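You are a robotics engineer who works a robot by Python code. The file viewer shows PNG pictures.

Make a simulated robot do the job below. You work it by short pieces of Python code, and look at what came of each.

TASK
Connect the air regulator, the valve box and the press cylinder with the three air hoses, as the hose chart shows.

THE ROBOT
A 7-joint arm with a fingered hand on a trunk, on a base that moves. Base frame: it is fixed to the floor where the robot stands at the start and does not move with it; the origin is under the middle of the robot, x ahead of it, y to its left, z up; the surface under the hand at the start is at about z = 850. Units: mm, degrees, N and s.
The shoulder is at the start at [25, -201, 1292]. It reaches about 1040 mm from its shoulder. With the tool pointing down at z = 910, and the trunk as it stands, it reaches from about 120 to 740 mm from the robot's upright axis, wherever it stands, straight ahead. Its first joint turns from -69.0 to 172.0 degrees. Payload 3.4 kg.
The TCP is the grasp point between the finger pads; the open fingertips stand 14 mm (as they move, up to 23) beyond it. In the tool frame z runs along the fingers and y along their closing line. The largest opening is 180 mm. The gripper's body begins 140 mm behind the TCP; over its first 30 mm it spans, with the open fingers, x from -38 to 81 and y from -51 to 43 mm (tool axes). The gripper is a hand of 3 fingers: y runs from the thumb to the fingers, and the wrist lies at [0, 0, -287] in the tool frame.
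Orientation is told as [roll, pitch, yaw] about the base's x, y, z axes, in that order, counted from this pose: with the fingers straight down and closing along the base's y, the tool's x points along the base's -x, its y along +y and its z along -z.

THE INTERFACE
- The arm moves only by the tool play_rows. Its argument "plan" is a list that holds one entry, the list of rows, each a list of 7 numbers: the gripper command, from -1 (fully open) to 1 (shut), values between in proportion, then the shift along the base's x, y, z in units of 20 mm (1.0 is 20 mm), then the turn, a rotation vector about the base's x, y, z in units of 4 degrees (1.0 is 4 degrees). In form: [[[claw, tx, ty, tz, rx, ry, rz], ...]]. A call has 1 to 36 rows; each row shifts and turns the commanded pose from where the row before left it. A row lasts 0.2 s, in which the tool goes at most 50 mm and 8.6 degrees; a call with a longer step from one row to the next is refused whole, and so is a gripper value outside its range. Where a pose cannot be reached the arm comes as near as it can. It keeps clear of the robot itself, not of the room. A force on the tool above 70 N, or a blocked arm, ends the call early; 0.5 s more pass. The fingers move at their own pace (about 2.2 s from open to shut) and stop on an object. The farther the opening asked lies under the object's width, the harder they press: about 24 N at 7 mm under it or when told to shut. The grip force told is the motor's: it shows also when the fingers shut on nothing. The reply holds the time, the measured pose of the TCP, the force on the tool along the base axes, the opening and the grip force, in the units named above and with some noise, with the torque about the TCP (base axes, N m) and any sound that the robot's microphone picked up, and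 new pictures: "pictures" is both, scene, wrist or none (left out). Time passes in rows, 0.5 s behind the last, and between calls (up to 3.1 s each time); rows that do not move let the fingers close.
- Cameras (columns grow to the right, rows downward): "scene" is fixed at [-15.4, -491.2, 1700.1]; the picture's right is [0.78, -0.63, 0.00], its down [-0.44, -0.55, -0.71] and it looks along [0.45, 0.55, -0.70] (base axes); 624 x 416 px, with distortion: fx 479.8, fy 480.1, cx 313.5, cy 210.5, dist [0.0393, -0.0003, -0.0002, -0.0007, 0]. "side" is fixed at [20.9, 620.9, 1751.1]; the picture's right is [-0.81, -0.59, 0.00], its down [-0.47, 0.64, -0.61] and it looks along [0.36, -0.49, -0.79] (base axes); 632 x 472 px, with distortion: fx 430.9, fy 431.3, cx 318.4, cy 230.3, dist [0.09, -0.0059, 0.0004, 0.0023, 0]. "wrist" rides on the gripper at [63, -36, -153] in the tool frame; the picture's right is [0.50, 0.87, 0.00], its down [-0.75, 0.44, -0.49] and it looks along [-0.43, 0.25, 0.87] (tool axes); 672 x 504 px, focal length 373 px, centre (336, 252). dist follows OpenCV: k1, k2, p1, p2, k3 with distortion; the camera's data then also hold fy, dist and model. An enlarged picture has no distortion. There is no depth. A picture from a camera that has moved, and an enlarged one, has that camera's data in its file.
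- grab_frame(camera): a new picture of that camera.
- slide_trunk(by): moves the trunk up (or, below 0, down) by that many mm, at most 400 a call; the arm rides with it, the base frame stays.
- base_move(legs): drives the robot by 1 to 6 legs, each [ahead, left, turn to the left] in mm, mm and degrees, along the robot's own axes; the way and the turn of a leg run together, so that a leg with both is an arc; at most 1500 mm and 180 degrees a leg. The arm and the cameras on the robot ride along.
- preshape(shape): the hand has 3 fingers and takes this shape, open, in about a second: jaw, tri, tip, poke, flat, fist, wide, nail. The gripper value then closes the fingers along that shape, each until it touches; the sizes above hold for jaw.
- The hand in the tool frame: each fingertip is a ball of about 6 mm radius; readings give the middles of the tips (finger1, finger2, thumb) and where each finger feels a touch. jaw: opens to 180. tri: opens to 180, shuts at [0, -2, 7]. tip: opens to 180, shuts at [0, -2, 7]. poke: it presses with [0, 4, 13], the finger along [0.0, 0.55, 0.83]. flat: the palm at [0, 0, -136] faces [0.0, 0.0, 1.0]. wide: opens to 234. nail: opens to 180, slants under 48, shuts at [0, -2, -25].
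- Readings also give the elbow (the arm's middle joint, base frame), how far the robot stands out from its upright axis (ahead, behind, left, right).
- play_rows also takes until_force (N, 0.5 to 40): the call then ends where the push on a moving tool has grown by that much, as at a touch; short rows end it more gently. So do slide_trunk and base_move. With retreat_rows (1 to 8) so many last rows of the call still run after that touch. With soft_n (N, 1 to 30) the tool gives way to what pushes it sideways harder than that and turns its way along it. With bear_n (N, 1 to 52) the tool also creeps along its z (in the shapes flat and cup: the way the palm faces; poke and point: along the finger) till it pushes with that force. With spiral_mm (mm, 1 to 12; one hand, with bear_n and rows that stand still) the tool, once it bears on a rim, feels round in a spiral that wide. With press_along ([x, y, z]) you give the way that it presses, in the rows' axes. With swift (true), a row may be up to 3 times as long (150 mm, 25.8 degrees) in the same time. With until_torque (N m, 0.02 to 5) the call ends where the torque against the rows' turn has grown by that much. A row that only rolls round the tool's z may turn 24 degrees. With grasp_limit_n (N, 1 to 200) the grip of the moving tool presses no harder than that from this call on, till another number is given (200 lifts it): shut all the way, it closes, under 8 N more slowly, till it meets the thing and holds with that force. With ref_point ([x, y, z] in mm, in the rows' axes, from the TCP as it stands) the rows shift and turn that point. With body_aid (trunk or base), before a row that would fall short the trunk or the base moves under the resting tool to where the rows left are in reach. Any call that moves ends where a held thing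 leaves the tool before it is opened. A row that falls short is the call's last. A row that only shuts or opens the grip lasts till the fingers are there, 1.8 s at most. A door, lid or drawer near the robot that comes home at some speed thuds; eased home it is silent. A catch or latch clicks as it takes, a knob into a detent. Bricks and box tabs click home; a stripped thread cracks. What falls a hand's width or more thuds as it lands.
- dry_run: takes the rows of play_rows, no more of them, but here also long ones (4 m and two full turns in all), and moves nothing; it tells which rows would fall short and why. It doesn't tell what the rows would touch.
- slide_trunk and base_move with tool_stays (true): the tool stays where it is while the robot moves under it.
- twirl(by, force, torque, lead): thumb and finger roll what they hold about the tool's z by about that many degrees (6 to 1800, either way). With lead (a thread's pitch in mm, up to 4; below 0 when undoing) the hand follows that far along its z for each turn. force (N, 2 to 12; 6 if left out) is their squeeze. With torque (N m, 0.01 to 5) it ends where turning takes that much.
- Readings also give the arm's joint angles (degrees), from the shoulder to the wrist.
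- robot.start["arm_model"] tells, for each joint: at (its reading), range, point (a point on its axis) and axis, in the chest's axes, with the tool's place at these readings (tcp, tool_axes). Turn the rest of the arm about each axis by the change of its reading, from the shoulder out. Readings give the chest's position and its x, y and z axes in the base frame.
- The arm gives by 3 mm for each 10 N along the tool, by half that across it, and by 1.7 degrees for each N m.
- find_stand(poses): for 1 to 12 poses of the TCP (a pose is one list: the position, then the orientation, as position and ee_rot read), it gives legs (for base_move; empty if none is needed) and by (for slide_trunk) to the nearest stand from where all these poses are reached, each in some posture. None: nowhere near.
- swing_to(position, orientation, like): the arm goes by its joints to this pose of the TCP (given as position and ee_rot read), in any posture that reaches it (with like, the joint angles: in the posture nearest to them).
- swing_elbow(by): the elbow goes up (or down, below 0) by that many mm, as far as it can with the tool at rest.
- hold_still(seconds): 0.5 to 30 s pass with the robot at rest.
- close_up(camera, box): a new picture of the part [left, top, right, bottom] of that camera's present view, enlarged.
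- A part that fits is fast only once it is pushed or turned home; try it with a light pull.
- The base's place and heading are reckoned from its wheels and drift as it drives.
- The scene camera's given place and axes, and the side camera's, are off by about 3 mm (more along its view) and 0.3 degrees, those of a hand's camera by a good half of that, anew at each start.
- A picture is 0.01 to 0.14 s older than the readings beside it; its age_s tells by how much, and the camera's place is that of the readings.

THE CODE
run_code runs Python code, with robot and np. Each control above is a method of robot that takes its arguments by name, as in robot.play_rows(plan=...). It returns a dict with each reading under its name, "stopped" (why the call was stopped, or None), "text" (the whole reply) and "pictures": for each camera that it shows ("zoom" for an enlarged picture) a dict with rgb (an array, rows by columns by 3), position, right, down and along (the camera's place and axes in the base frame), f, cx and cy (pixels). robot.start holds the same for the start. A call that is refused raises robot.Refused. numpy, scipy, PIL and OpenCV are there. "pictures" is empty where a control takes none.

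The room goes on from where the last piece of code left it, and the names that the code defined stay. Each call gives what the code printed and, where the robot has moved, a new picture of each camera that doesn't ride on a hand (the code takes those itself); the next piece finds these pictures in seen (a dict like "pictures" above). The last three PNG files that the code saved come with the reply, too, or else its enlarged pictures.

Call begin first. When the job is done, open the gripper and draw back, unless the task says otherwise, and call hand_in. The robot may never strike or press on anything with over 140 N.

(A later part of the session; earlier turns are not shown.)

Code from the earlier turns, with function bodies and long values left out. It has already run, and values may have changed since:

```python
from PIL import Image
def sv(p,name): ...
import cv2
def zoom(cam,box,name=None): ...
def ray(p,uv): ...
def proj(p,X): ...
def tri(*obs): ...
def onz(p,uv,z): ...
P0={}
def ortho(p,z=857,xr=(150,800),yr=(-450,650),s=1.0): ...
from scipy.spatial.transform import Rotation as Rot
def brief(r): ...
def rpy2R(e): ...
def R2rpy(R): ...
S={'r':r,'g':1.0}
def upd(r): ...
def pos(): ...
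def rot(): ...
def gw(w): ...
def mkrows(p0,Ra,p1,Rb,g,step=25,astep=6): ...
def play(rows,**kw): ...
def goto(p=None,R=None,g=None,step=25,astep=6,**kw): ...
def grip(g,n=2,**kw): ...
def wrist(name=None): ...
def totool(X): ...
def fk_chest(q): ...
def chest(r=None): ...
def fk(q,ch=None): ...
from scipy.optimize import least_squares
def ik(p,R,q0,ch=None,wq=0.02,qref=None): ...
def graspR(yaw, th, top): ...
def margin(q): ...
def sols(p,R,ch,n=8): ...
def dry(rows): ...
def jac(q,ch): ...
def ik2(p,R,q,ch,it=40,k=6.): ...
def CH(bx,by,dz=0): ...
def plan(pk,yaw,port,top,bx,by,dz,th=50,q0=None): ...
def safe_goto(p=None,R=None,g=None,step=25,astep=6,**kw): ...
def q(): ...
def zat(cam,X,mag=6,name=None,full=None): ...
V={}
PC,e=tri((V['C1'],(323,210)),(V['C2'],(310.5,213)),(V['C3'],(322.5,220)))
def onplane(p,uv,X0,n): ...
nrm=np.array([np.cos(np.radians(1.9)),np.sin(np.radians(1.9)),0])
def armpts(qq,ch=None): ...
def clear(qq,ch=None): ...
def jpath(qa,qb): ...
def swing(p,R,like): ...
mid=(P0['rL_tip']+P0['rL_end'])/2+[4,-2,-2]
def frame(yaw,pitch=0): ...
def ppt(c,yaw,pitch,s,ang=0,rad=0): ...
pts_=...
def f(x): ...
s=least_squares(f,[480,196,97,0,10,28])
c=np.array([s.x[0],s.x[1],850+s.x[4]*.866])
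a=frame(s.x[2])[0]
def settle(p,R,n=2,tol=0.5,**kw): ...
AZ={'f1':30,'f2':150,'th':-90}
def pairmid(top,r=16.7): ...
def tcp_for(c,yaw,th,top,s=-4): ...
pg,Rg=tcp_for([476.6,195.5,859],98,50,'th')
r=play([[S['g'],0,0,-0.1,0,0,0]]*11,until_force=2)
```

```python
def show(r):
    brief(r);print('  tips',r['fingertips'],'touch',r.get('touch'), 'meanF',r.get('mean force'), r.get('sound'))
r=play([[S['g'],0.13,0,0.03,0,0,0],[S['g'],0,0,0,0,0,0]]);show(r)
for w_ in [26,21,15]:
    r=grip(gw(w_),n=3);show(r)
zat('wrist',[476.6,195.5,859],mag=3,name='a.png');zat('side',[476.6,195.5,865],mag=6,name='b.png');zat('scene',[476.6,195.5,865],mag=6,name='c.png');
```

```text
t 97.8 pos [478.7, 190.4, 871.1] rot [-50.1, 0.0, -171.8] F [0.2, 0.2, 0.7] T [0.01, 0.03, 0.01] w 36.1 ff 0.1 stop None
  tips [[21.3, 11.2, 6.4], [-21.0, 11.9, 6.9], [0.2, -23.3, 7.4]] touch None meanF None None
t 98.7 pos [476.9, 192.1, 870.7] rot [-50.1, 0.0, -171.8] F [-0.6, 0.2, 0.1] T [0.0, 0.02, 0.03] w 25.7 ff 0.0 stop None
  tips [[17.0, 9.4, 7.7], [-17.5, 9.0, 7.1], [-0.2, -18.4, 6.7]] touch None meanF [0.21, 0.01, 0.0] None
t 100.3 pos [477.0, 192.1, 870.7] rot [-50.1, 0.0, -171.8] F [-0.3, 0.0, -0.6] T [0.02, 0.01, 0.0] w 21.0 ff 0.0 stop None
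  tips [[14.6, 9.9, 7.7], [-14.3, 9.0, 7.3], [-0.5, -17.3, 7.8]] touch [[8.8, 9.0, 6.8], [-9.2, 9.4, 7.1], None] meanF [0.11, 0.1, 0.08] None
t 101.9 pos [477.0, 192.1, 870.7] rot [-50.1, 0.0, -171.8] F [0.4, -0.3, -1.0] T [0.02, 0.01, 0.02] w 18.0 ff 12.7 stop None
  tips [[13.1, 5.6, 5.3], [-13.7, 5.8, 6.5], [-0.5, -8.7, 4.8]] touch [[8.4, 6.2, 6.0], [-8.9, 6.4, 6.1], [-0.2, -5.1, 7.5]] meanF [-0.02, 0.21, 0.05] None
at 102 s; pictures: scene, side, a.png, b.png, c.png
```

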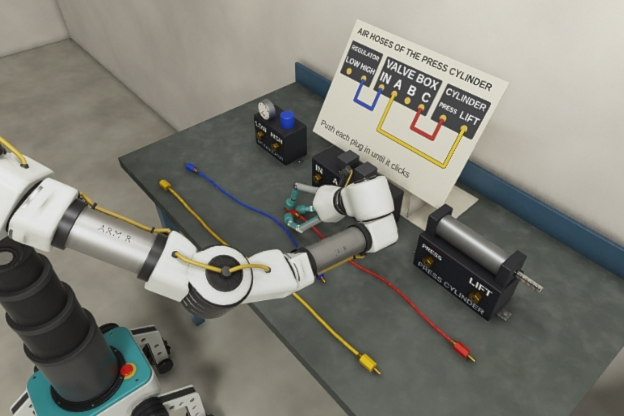

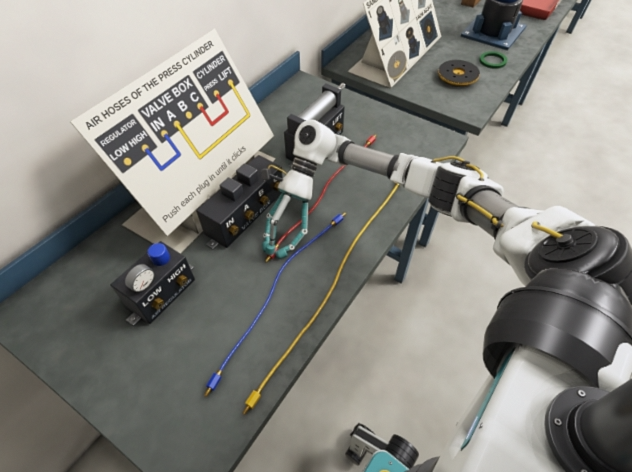

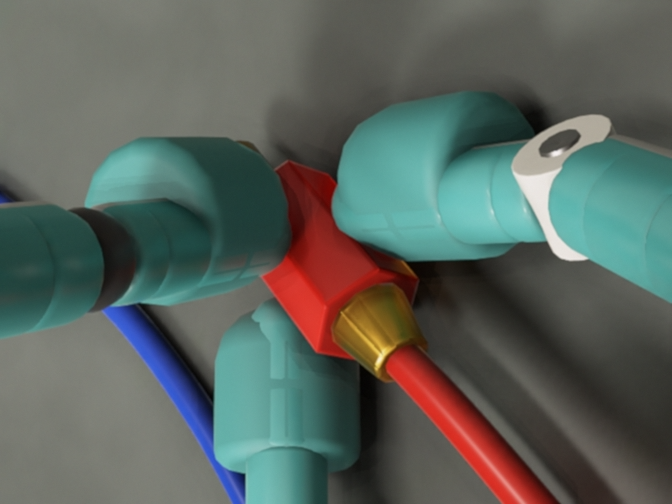

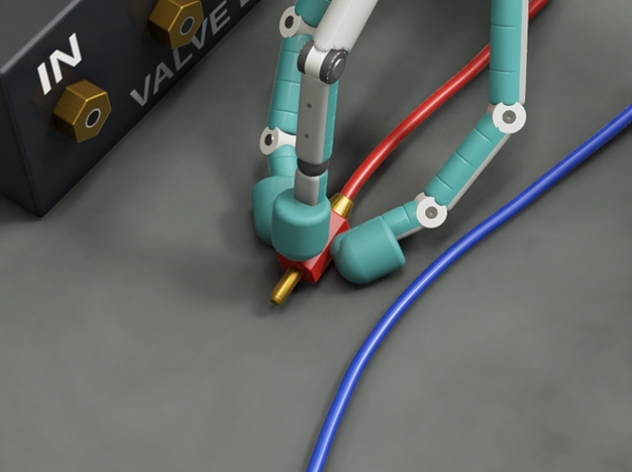

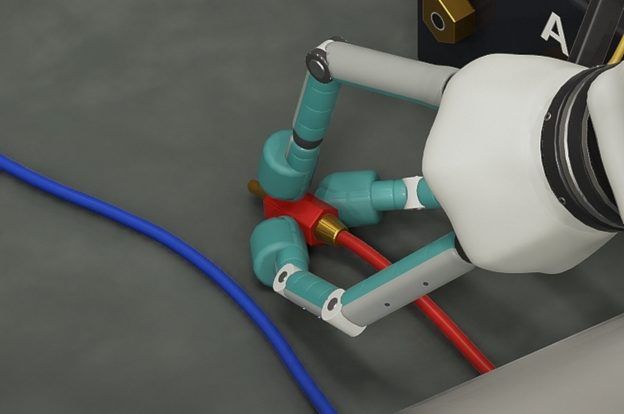

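```python
r=play([[S['g'],0,0,0.25,0,0,0]]*8+[[S['g'],0,0,0,0,0,0]]*2);show(r)
def three(X,mag=3,tag=None):
    o={'w':zat('wrist',X,mag=mag,name='a.png'),'d':zat('side',X,mag=6,name='b.png'),'s':zat('scene',X,mag=6,name='c.png'),'p':pos(),'R':rot()}
    if tag:V[tag]=o
    return o
three(pos()+rot()@[0,5,7],tag='h1');
```

```text
STOPPED stopped in row 5: the held thing left the tool; the commanded pose is now the measured one
t 103.3 pos [478.6, 190.0, 885.8] rot [-50.1, 0.0, -171.8] F [-0.3, 0.3, -0.4] T [-0.03, 0.03, 0.0] w 15.4 ff 0.1 stop stopped in row 5: the held thing left the tool; the commanded pose is now the measured one
  tips [[12.1, 6.9, 6.8], [-11.7, 7.2, 7.3], [-0.6, -14.3, 6.8]] touch None meanF None None
at 103 s; pictures: scene, side, a.png, b.png, c.png
```

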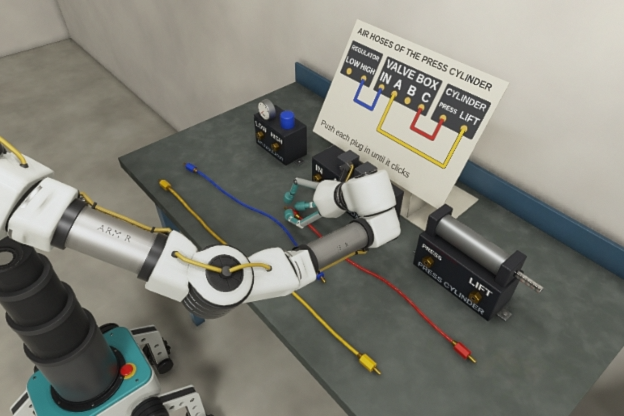

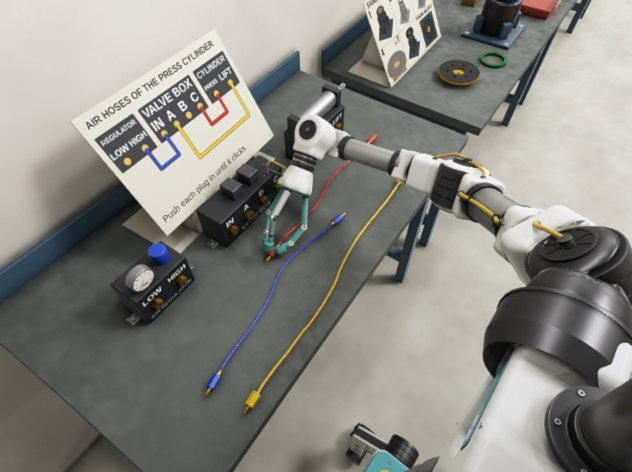

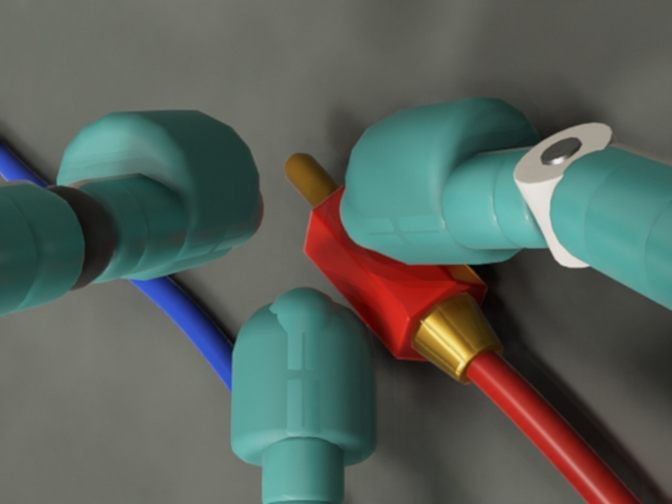

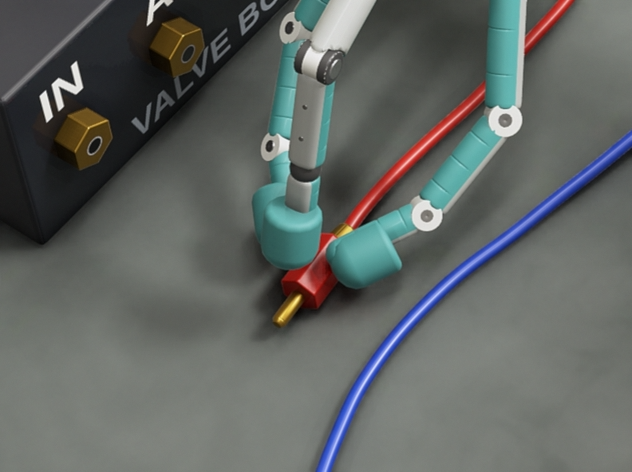

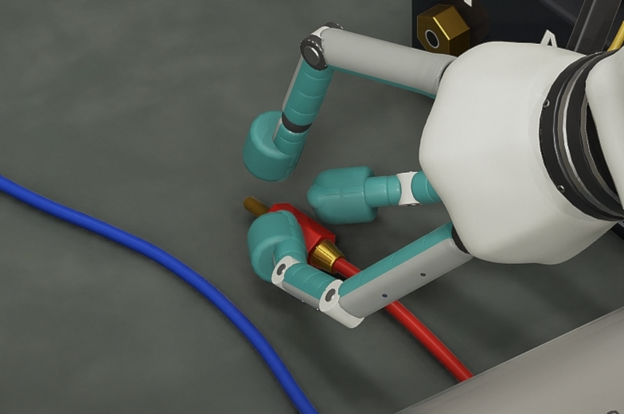

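```python
r=safe_goto(pos()+[0,-30,25],Rg,g=gw(60),step=12);brief(r)
def hsv(p): return cv2.cvtColor(np.ascontiguousarray(p['rgb']).astype(np.uint8),cv2.COLOR_RGB2HSV).astype(int)
def cmask(p,col):
    h=hsv(p);Hh,Ss,Vv=h[...,0],h[...,1],h[...,2]
    if col=='r': return ((Hh<8)|(Hh>170))&(Ss>110)&(Vv>50)
    if col=='b': return (Hh>103)&(Hh<130)&(Ss>90)&(Vv>40)
    if col=='y': return (Hh>14)&(Hh<35)&(Ss>110)&(Vv>50)
    if col=='t': return (Hh>75)&(Hh<100)&(Ss>60)
def projN(p,X):
    d=np.asarray(X,float)-p['position'];z=d@p['along']
    return np.stack([p['cx']+p['f']*(d@p['right'])/z,p['cy']+p['f']*(d@p['down'])/z],-1)
def plugparts(c,yaw,pitch,roll):
    a,l,u=frame(yaw,pitch);c=np.array(c,float)
    def ring(s,rad,n=12,ph=0):
        an=np.radians(ph+np.arange(n)*360/n);return c+s*a+rad*(np.outer(np.cos(an),l)+np.outer(np.sin(an),u))
    body=np.vstack([ring(14.2,9.3,6,roll),ring(-14.2,9.3,6,roll)])
    pin=np.vstack([ring(14,2.9),ring(28.5,2.9),ring(30,2.0)])
    cone=np.vstack([ring(-14,6),ring(-24,4)])
    return body,pin,cone
def overlay(p,c,yaw,pitch=0,roll=30,name='a.png',extra=[]):
    im=np.ascontiguousarray(p['rgb']).astype(np.uint8).copy()
    for X in plugparts(c,yaw,pitch,roll):
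        hp=cv2.convexHull((projN(p,X)*16).astype(np.int32));cv2.polylines(im,[hp],True,(255,255,255),1,cv2.LINE_AA,4)
    for X in extra:
        u,v=proj(p,X);cv2.drawMarker(im,(int(u),int(v)),(255,0,255),cv2.MARKER_CROSS,12,1)
    Image.fromarray(im).save(name)
from scipy.optimize import minimize
def render(p,c,yaw,pitch,roll):
    Hh,W=p['rgb'].shape[:2];out=[]
    for X in plugparts(c,yaw,pitch,roll):
        m=np.zeros((Hh,W),np.uint8);cv2.fillConvexPoly(m,cv2.convexHull((projN(p,X)*16).astype(np.int32)),255,cv2.LINE_AA,4);out.append(m)
    return out
def fit_table(p,col,c0,yaw0):
    M=(cmask(p,col)|cmask(p,'y')).astype(np.float32);Tm=cv2.dilate(cmask(p,'t').astype(np.uint8),np.ones((5,5)))>0
    # start from the thickest blob near the guess
    D=cv2.distanceTransform(M.astype(np.uint8),cv2.DIST_L2,5);u0,v0=proj(p,c0);yy,xx=np.mgrid[:D.shape[0],:D.shape[1]]
    D=D*np.exp(-((xx-u0)**2+(yy-v0)**2)/2/400**2);v,u=np.unravel_index(D.argmax(),D.shape);c=onz(p,(u,v),859)
    Wt=np.where(Tm,0,2*M-1).astype(np.float32)
    def cost(x):
        b,pi,co=render(p,[x[0],x[1],859],x[2],0,x[3]);return -float((np.maximum(np.maximum(b,pi),co)*Wt).sum())/255
    best=None
    for ro in [0,30]:
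        x0=np.array([c[0],c[1],yaw0,ro]);s=minimize(cost,x0,method='Nelder-Mead',options=dict(initial_simplex=np.vstack([x0,x0+np.diag([2,2,6,12])]),xatol=0.05,fatol=1,maxfev=400))
        if best is None or s.fun<best.fun:best=s
    return best.x
V['r2']=zat('wrist',[476.6,195.5,859],mag=3)
x=fit_table(V['r2'],'r',[476.6,195.5,859],98);print(x);overlay(V['r2'],[x[0],x[1],859],x[2],0,x[3])
```

```text
t 104.7 pos [478.7, 160.3, 909.0] rot [-50.0, 0.1, -171.9] F [-0.4, -0.2, 0.4] T [-0.01, 0.0, 0.03] w 59.7 ff 0.0 stop None
[474.   193.29  97.3   27.24]
at 105 s; pictures: scene, side, a.png
```

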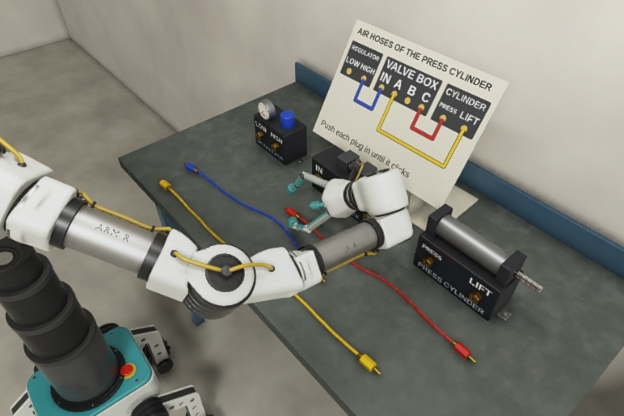

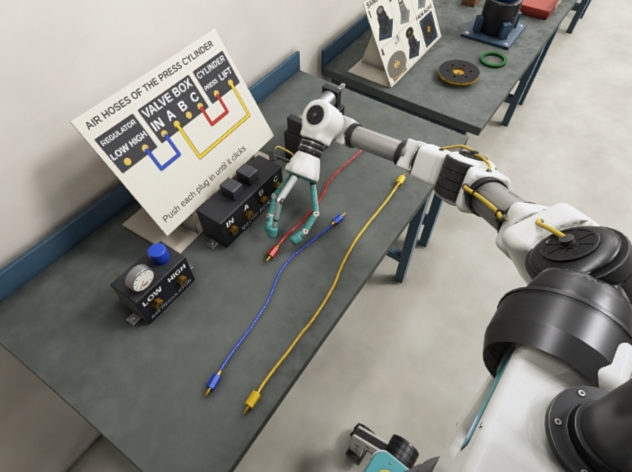

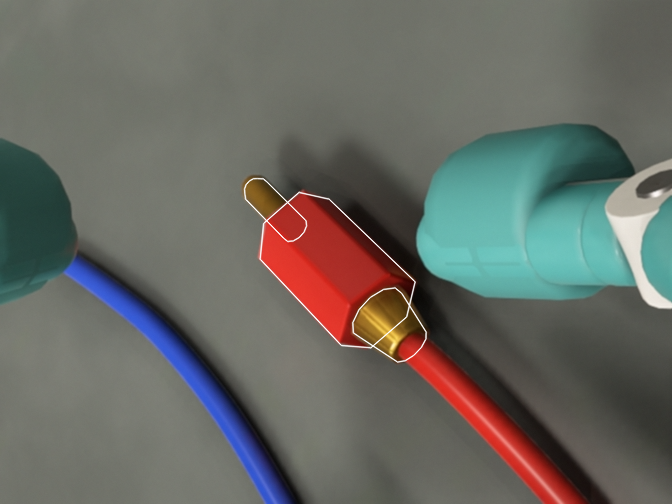

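```python
r=safe_goto([440,170,1000],Rg)
r=upd(robot.preshape(shape='tri'));S['g']=-1
r=grip(gw(38))
cR=np.array([476,194,859.]);TH=65
pg,Rg=tcp_for(cR,94,TH,'th',s=-5);print(pg)
r=safe_goto(pg+[-15,0,70],Rg);print(q(),r['elbow'],clear(q()))
r=safe_goto(pg+[0,0,25],Rg,step=10,until_force=5);r=settle(pg+[0,0,25],Rg);show(r);print(q(),r['elbow'],clear(q()))
print('cam corner',pos()+rot()@[85,-30,-150])
three(cR);
```

```text
[476.55 186.2  869.53]
[  40.5   46.3  -39.4   57.2  -58.1   91.1 -101.7] [117.7, -58.2, 1086.4] 52.16892830836922
t 114.7 pos [477.5, 185.5, 895.0] rot [-65.3, 0.2, -175.6] F [-0.7, -0.5, 0.0] T [0.02, 0.02, 0.0] w 37.0 ff 0.1 stop None
  tips [[23.1, 12.8, 8.2], [-22.2, 12.2, 8.7], [-0.6, -25.7, 7.9]] touch None meanF None None
[  43.3   40.6  -42.1   44.2  -59.8   93.4 -110. ] [142.8, -27.1, 1079.1] 4.641810238498849
cam corner [571.43  68.62 985.23]
at 115 s; pictures: scene, side, a.png, b.png, c.png
```

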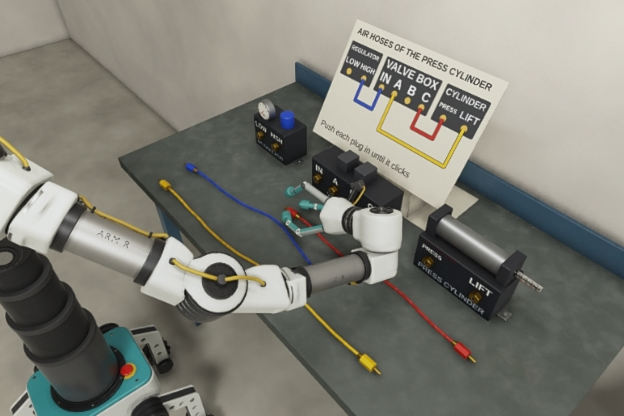

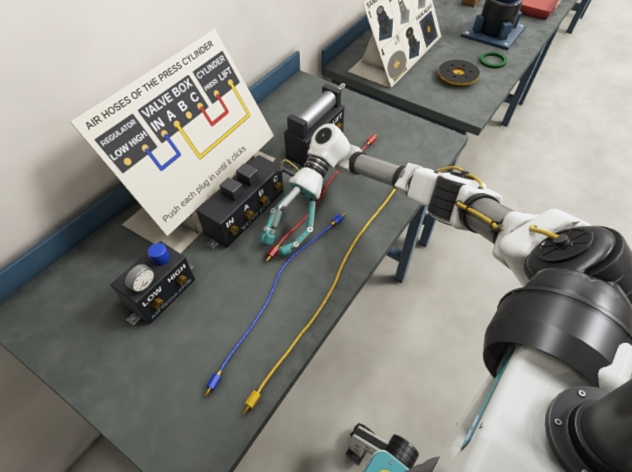

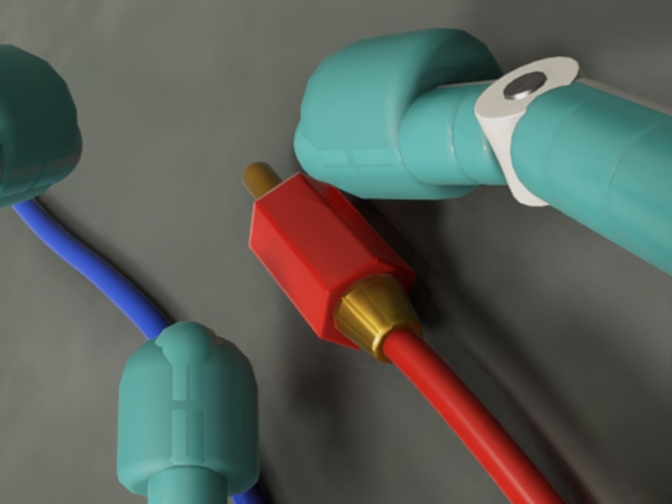

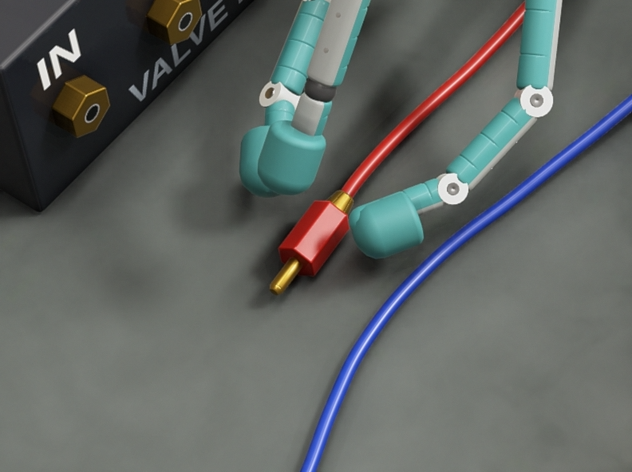

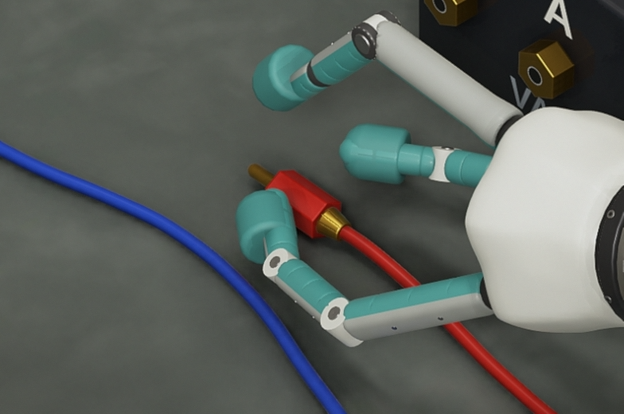

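```python
r=grip(gw(32));
r=play([[S['g'],0,0,-0.1,0,0,0]]*15,until_force=2.5);show(r)
r=grip(gw(25),n=2);show(r)
r=play([[S['g'],0,0,-0.03,0,0,0]]*6,until_force=2);show(r)
three(cR);zoom('scene',[300,160,420,260],'c.png');
```

```text
STOPPED stopped in row 15: the force on the tool changed by as much as was asked; the commanded pose now lies on the row's line, as far along as the tool got
t 119.1 pos [476.6, 184.9, 870.4] rot [-65.3, 0.1, -175.6] F [-0.3, 0.4, 2.3] T [-0.02, 0.06, 0.0] w 31.1 ff 0.1 stop stopped in row 15: the force on the tool changed by as much as was asked; the commanded pose now lies on the row's line, as far along as the tool got
  tips [[19.5, 10.3, 7.0], [-18.6, 10.3, 8.1], [0.4, -22.6, 6.5]] touch None meanF None None
t 119.8 pos [477.5, 183.3, 871.3] rot [-65.3, 0.2, -175.6] F [0.1, -1.1, 0.6] T [0.05, 0.0, 0.0] w 24.7 ff 0.1 stop None
  tips [[17.2, 11.1, 7.0], [-15.7, 8.7, 8.1], [0.4, -18.1, 7.3]] touch None meanF [-0.17, -0.06, 0.62] None
STOPPED stopped in row 6: the force on the tool changed by as much as was asked; the commanded pose now lies on the row's line, as far along as the tool got
t 121.7 pos [476.5, 185.1, 868.8] rot [-65.3, 0.2, -175.6] F [-0.2, 0.3, 2.2] T [0.0, -0.01, -0.01] w 24.3 ff 0.1 stop stopped in row 6: the force on the tool changed by as much as was asked; the commanded pose now lies on the row's line, as far along as the tool got
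  tips [[15.1, 9.0, 7.0], [-15.7, 8.7, 8.1], [0.4, -18.1, 7.3]] touch [[22.0, 17.5, 7.2], [-23.2, 16.5, 8.5], None] meanF None None
at 122 s; pictures: scene, side, a.png, b.png, c.png
```

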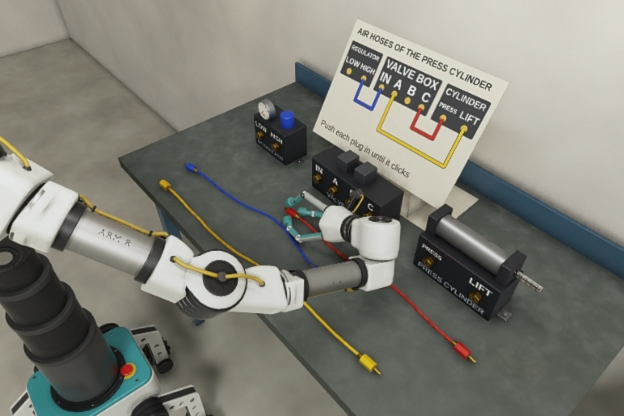

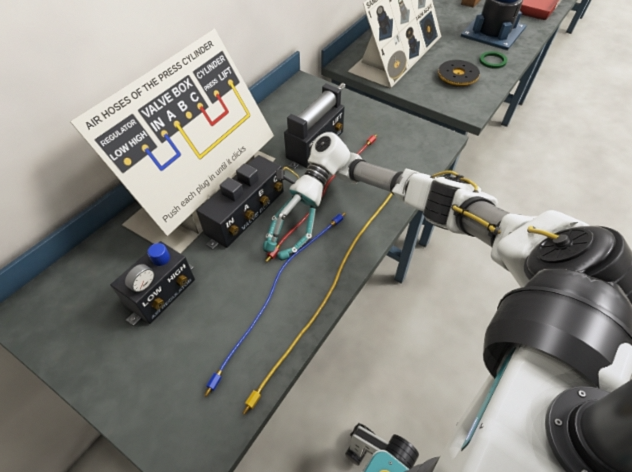

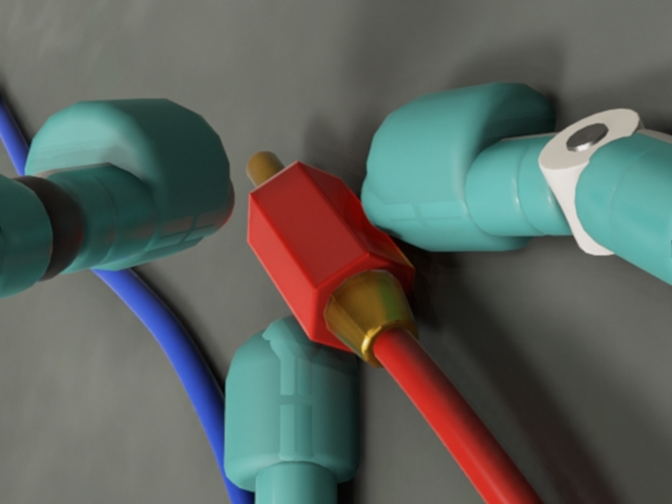

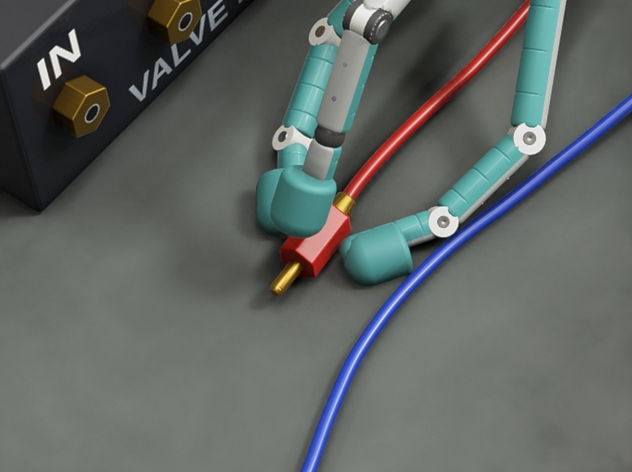

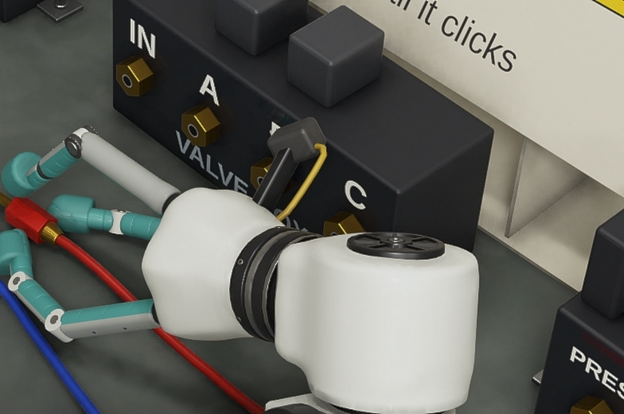

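```python
r=grip(gw(20),n=3,grasp_limit_n=8);show(r)
r=grip(gw(14),n=3,grasp_limit_n=8);show(r)
three(cR);
```

```text
t 123.0 pos [476.5, 184.9, 868.5] rot [-65.5, 0.2, -175.6] F [0.9, -0.2, -0.2] T [-0.02, 0.0, 0.02] w 21.5 ff 0.1 stop None
  tips [[15.2, 9.5, 6.5], [-15.0, 7.7, 6.9], [-0.2, -16.1, 7.0]] touch [[10.4, 8.9, 7.2], [-11.6, 8.6, 8.5], None] meanF [-0.14, 0.24, 0.26] None
t 124.3 pos [476.4, 184.9, 868.3] rot [-65.2, 0.2, -175.6] F [-0.7, -0.2, 0.3] T [0.0, -0.01, 0.02] w 20.0 ff 7.8 stop None
  tips [[12.9, 4.5, 6.3], [-14.2, 5.0, 6.3], [-0.3, -10.7, 4.8]] touch [[8.4, 6.9, 6.0], [-9.8, 5.6, 6.1], [-0.6, -5.6, 6.7]] meanF [-0.07, 0.15, 0.14] None
at 124 s; pictures: scene, side, a.png, b.png, c.png
```

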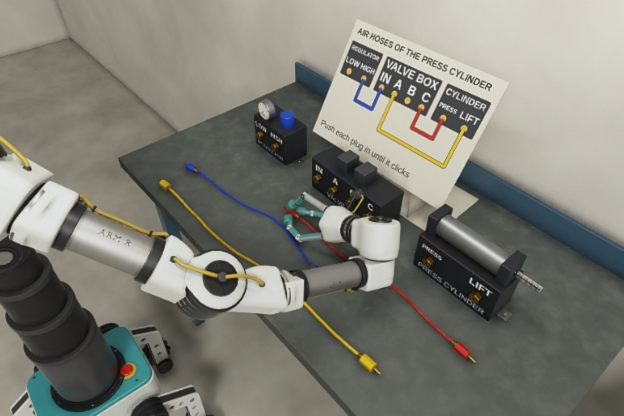

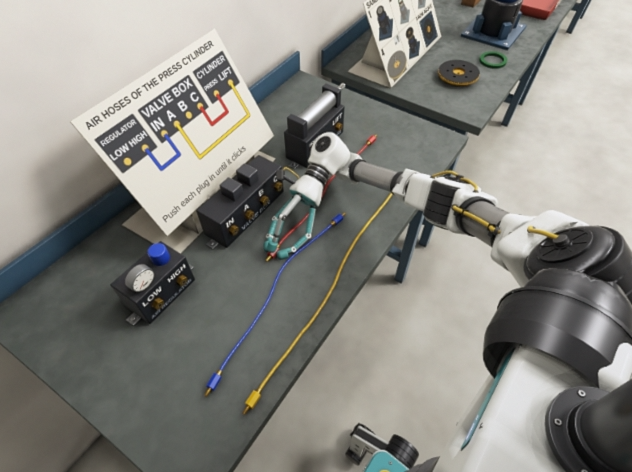

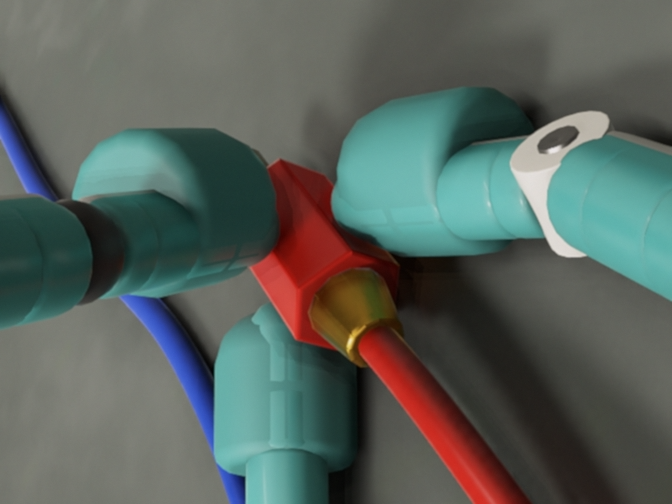

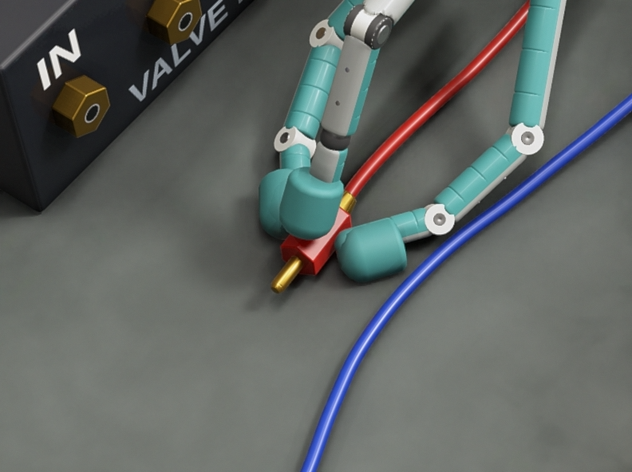

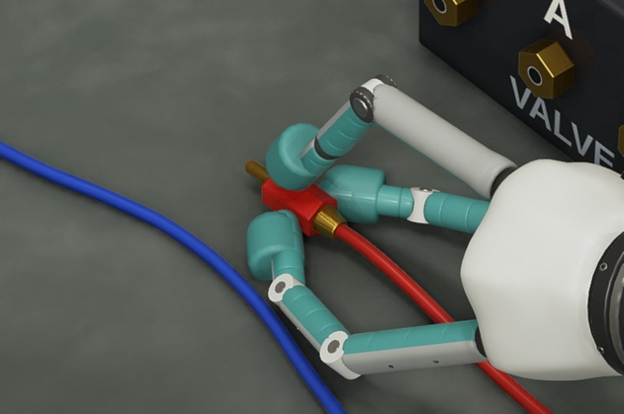

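```python
r=play([[S['g'],0,0,0.1,0,0,0]]*7+[[S['g'],0,0,0,0,0,0]]*3);show(r)
r=upd(robot.hold_still(seconds=3));show(r)
three(pos()+rot()@[0,5,7],tag='h1');
```

```text
t 126.6 pos [476.7, 185.0, 881.0] rot [-65.4, 0.1, -175.5] F [0.0, -1.1, -0.1] T [0.0, -0.04, -0.01] w 19.9 ff 7.5 stop None
  tips [[13.2, 5.5, 5.5], [-12.9, 5.8, 6.0], [0.1, -10.3, 5.2]] touch [[8.9, 6.8, 5.9], [-10.1, 6.2, 6.5], [0.0, -6.0, 7.0]] meanF [-0.11, -0.15, -0.63] None
t 129.7 pos [476.7, 185.0, 881.0] rot [-65.4, 0.1, -175.5] F [0.6, -0.8, -0.2] T [0.0, 0.01, -0.02] w 18.0 ff 7.8 stop None
  tips [[13.2, 6.4, 7.2], [-12.9, 5.8, 6.0], [0.2, -9.9, 6.0]] touch [[9.4, 6.7, 6.0], [-10.0, 5.9, 6.6], [-0.3, -5.9, 8.4]] meanF [0.08, -0.23, -0.25] None
at 130 s; pictures: scene, side, a.png, b.png, c.png
```

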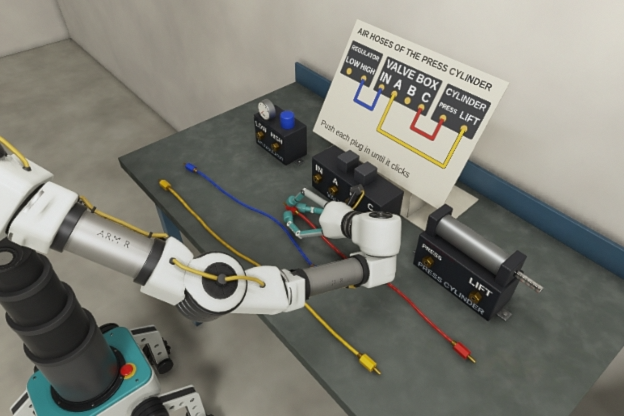

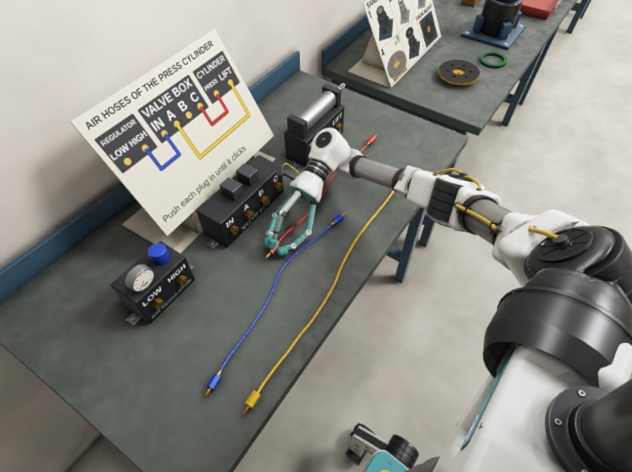

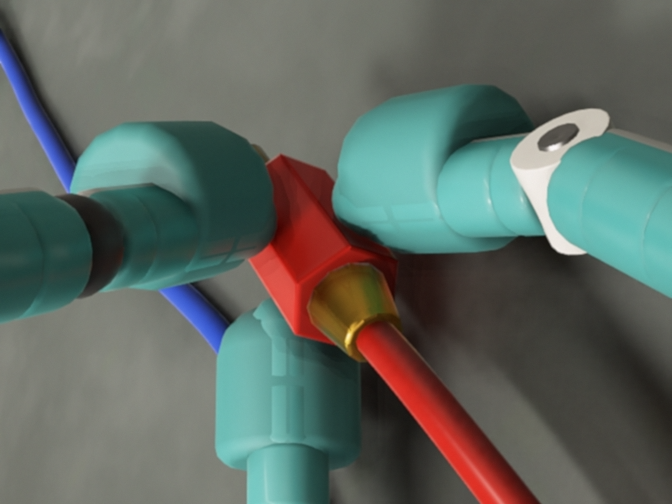

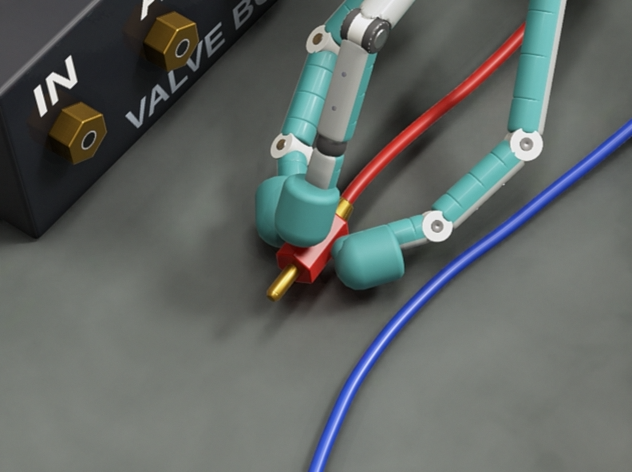

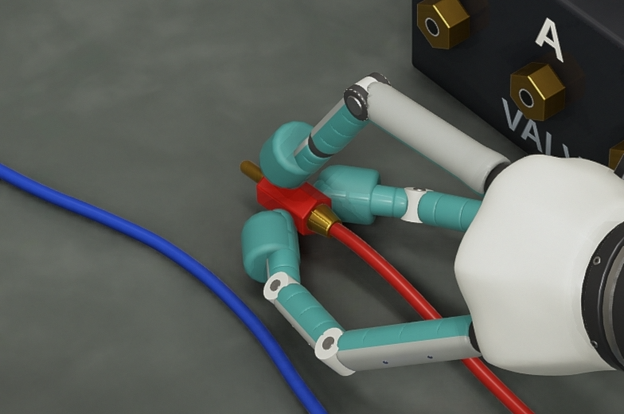

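```python
r=grip(gw(8),n=4,grasp_limit_n=18);show(r)
r=upd(robot.hold_still(seconds=4));show(r)
three(pos()+rot()@[0,5,7],tag='h2');
```

```text
t 130.7 pos [476.7, 185.1, 881.0] rot [-65.4, 0.1, -175.5] F [0.7, 0.3, -0.1] T [0.02, -0.02, 0.02] w 18.9 ff 17.6 stop None
  tips [[13.4, 5.7, 6.1], [-12.9, 5.8, 6.0], [-0.1, -7.6, 4.3]] touch [[8.5, 6.1, 5.7], [-10.3, 6.5, 5.7], [0.2, -4.6, 6.3]] meanF [0.2, -0.04, -0.41] None
t 134.7 pos [476.7, 185.1, 881.0] rot [-65.4, 0.1, -175.5] F [0.9, 0.1, -0.6] T [-0.01, -0.02, 0.01] w 17.8 ff 18.6 stop None
  tips [[12.3, 5.9, 6.3], [-12.9, 5.8, 6.0], [1.6, -8.9, 5.3]] touch [[8.6, 7.1, 5.8], [-9.4, 6.0, 5.2], [-0.2, -3.3, 5.8]] meanF [-0.14, -0.11, -0.42] None
at 135 s; pictures: scene, side, a.png, b.png, c.png
```

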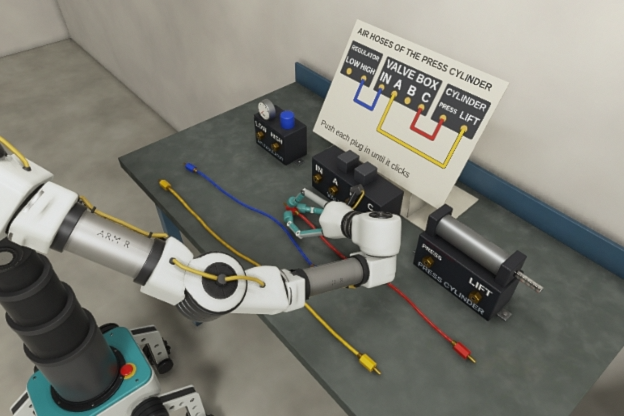

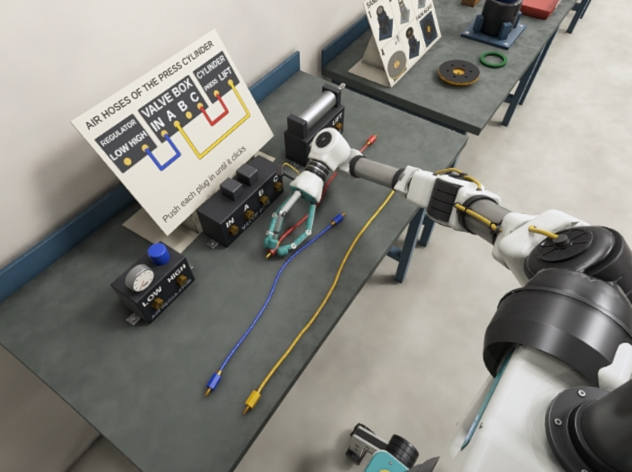

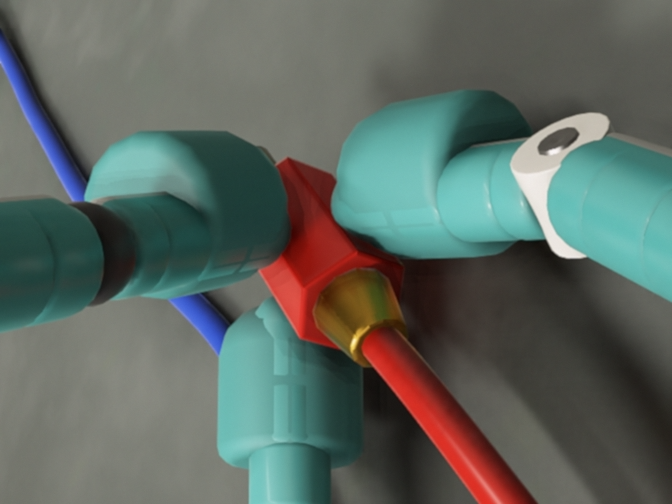

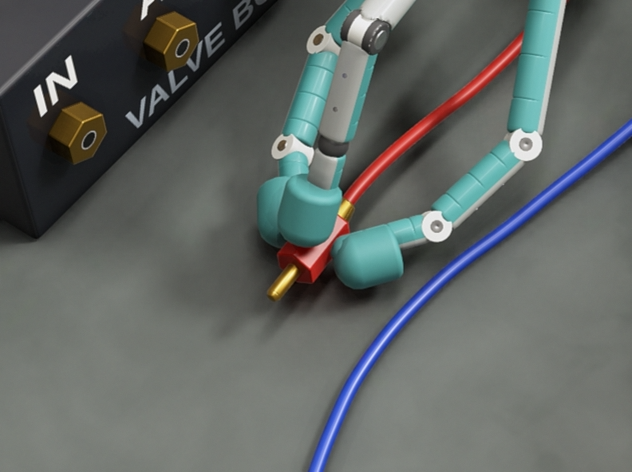

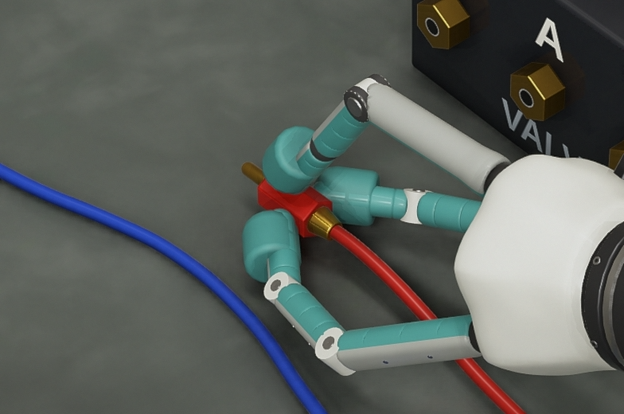

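```python
r=grip(S['g'],n=1,grasp_limit_n=10)
r=safe_goto(pos()+[-10,0,45],step=10);show(r)
Ri=graspR(2,65,'th');pi_=np.array([505,39,925])
r=safe_goto(pi_,Ri,step=10,astep=4);show(r);print(q(),r['elbow'],clear(q()))
three(pos()+rot()@[0,5,7]+[25,0,0],mag=2.5,tag='i1');
```

```text
t 137.3 pos [465.5, 183.6, 928.8] rot [-65.3, 0.3, -175.8] F [-0.4, -0.6, -0.2] T [-0.03, -0.02, 0.0] w 17.5 ff 9.9 stop None
  tips [[12.8, 7.0, 7.6], [-12.9, 5.8, 6.0], [-0.8, -10.1, 5.4]] touch [[9.0, 7.2, 5.7], [-9.3, 6.2, 6.5], [-0.2, -4.5, 7.9]] meanF None None
t 143.0 pos [504.6, 40.6, 923.5] rot [-65.1, -0.2, 92.0] F [0.6, -0.9, 0.2] T [-0.03, -0.04, 0.02] w 17.4 ff 9.9 stop None
  tips [[12.8, 7.0, 7.6], [-12.9, 5.8, 6.0], [-0.8, -10.1, 5.4]] touch [[9.4, 7.9, 5.7], [-9.8, 6.1, 5.7], [-0.1, -5.1, 7.7]] meanF None None
[ 18.6  76.1 -58.9 113.6 -30.4 -34.7 -73.7] [-31.0, -159.5, 1181.4] 68.24027385539796
at 143 s; pictures: scene, side, a.png, b.png, c.png
```

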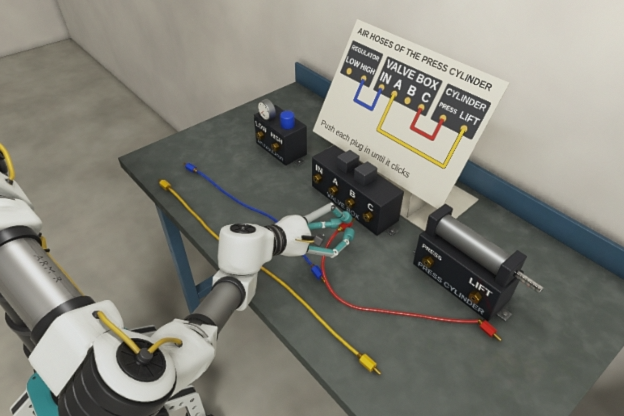

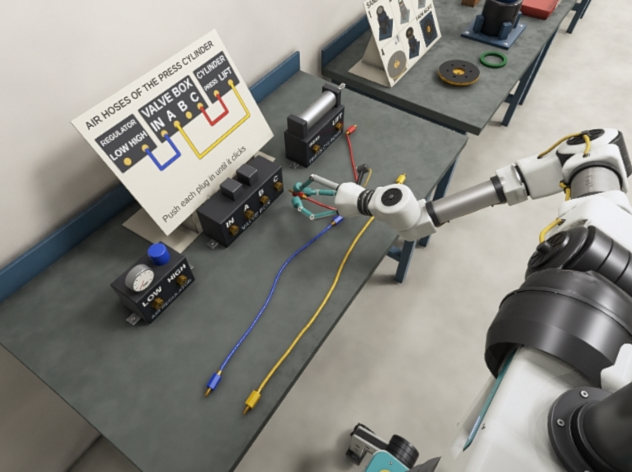

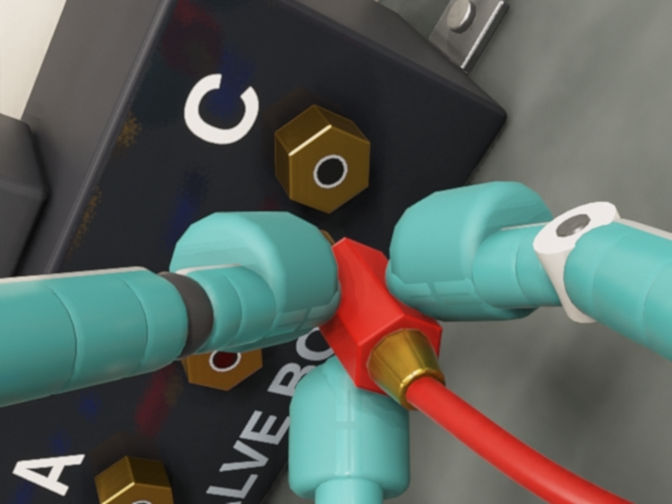

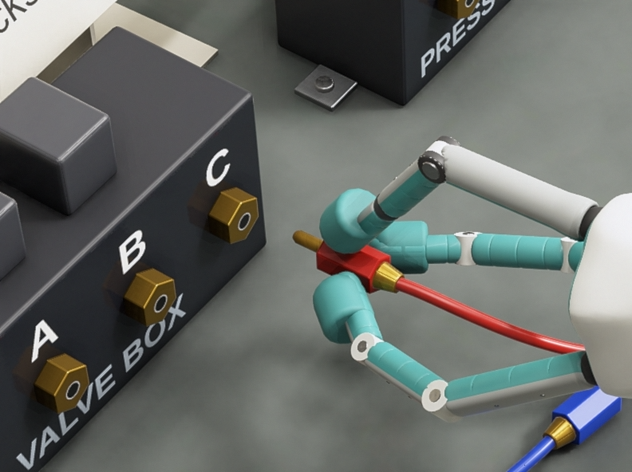

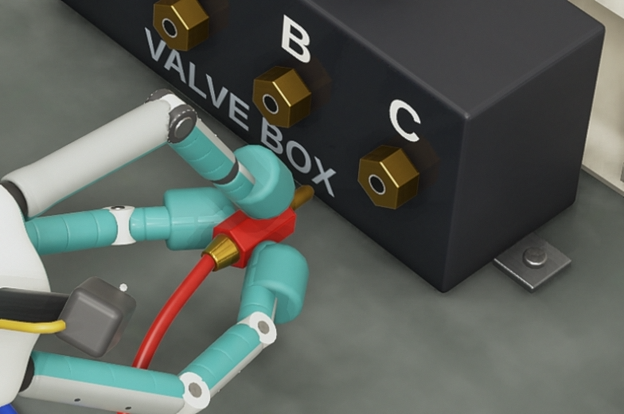

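```python
o=V['i1']
port,e1=tri((o['d'],(244,222)),(o['s'],(377,184)))
tip,e2=tri((o['d'],(297,236.5)),(o['s'],(309,191)))
end,e3=tri((o['d'],(399,283)),(o['s'],(210,260)))
print(port,e1,tip,e2,end,e3)
def dirinfo(d): return np.linalg.norm(d).round(1),'yaw',np.degrees(np.arctan2(d[1],d[0])).round(1),'pitch',np.degrees(np.arcsin(d[2]/np.linalg.norm(d))).round(1)
print(dirinfo(tip-end),port-tip)
# model fit of the held plug in all three views
def fit_hand(o,col,c0,yaw0,pitch0,cams='dsw',off=None):
    Ws={}
    for k in cams:
        p=o[k];M=(cmask(p,col)|cmask(p,'y')).astype(np.float32);Tm=cv2.dilate(cmask(p,'t').astype(np.uint8),np.ones((3,3)))>0
        Ws[k]=np.where(Tm,0,2*M-1).astype(np.float32)
    def sc(k,c,x):
        b,pi,co=render(o[k],c,x[3],x[4],x[5]);return -float((np.maximum(np.maximum(b,pi),co)*Ws[k]).sum())/255*(np.linalg.norm(c-o[k]['position'])/o[k]['f'])**2
    def cost(x): return sum(sc(k,x[:3],x) for k in cams)
    x=np.r_[c0,yaw0,pitch0,30]
    for rep in range(2):
        s=minimize(cost,x,method='Nelder-Mead',options=dict(initial_simplex=np.vstack([x,x+np.diag([1,1,1,3,3,10])]),xatol=0.03,fatol=.05,maxfev=700));x=s.x
    return x
d=(tip-end)/np.linalg.norm(tip-end)
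x=fit_hand(o,'r',tip-30*d,dirinfo(d)[2],dirinfo(d)[4],cams='ds');print(x)
overlay(o['d'],x[:3],x[3],x[4],x[5],'b.png');overlay(o['s'],x[:3],x[3],x[4],x[5],'c.png')
xw=fit_hand(o,'r',x[:3]+PC-port,x[3],x[4],cams='w');print(xw);overlay(o['w'],xw[:3],xw[3],xw[4],xw[5],'a.png',extra=[PC])
```

```text
[573.12  43.08 901.31] [0.4 0.4] [539.    46.35 916.61] [0.29 0.29] [485.61  42.25 917.64] [0.42 0.42]
(np.float64(53.6), 'yaw', np.float64(4.4), 'pitch', np.float64(-1.1)) [ 34.11  -3.27 -15.3 ]
[508.95  43.86 917.55   4.94  -0.55  39.01]
[634.28 115.44 799.98 -41.9   38.98  50.92]
at 143 s; pictures: b.png, c.png, a.png
```

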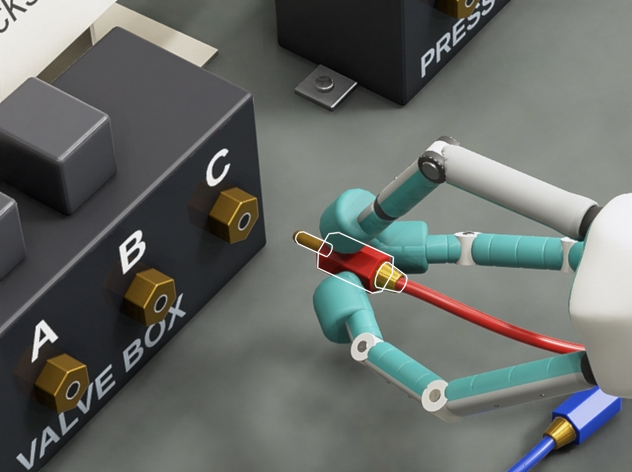

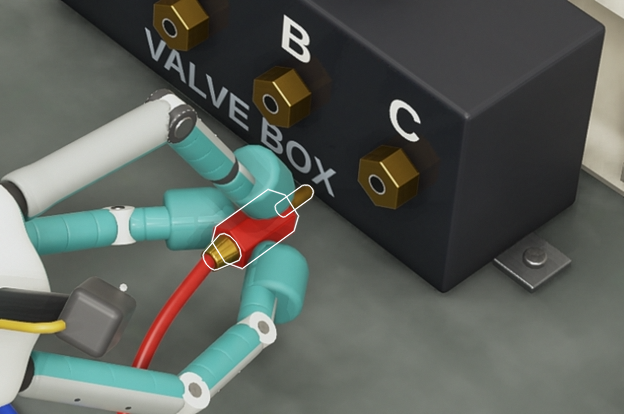

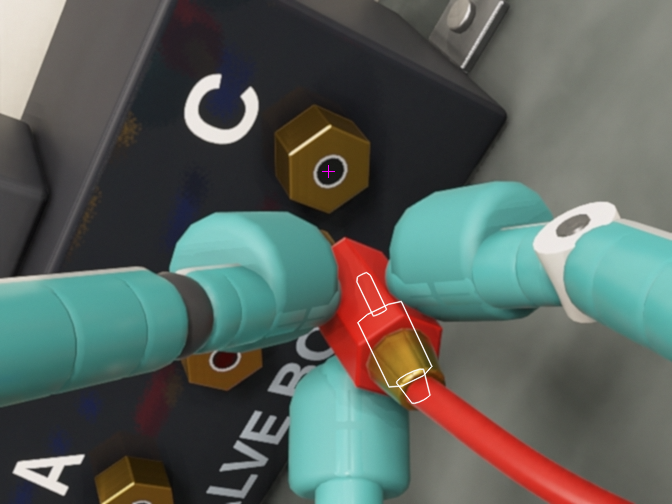

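```python
OFF=PC-port   # arm frame minus camera frame, here
def rotbetween(a,b):
    a=a/np.linalg.norm(a);b=b/np.linalg.norm(b);v=np.cross(a,b);s=np.linalg.norm(v)
    return np.eye(3) if s<1e-9 else Rot.from_rotvec(v/s*np.arctan2(s,a@b)).as_matrix()
def align(o,tip,d,port,gap,rotate=True,step=6):
    Q=rotbetween(d,nrm) if rotate else np.eye(3)
    lever=tip+OFF-o['p']
    tgt=port+OFF-gap*nrm
    p=tgt-Q@lever;R=Q@o['R']
    r=safe_goto(p,R,step=step,astep=2);r=settle(p,R,tol=0.4);return r
def measure(col,guess_tip,yaw=2,pitch=0,tag='m',cams='ds'):
    o=three(np.array(guess_tip)-10*nrm,mag=3,tag=tag)
    x=fit_hand(o,col,np.array(guess_tip)-30*frame(yaw,pitch)[0],yaw,pitch,cams=cams)
    d=frame(x[3],x[4])[0];tip=x[:3]+30*d
    overlay(o['d'],x[:3],x[3],x[4],x[5],'b.png');overlay(o['s'],x[:3],x[3],x[4],x[5],'c.png')
    print('fit',x,'tip',tip);return o,tip,d
d=frame(4.7,-0.8)[0];tip=np.array([538.9,46.4,917.0])
r=align(o,tip,d,port,7);show(r)
o,tip,d=measure('r',port-7*nrm);print('port-tip',port-tip)
```

```text
t 145.6 pos [533.7, 37.2, 906.7] rot [-66.1, -0.4, 89.2] F [1.0, 0.0, 0.0] T [0.01, 0.02, -0.04] w 17.4 ff 10.1 stop None
  tips [[12.8, 7.0, 7.6], [-12.9, 5.8, 6.0], [-0.8, -10.1, 5.4]] touch [[8.5, 6.7, 6.3], [-8.9, 6.4, 5.9], [-0.2, -4.9, 7.8]] meanF None None
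fit [537.85  41.66 901.17   1.61   0.5   34.44] tip [567.84  42.51 901.43]
port-tip [ 5.28  0.57 -0.12]
at 146 s; pictures: scene, side, a.png, b.png, c.png
```

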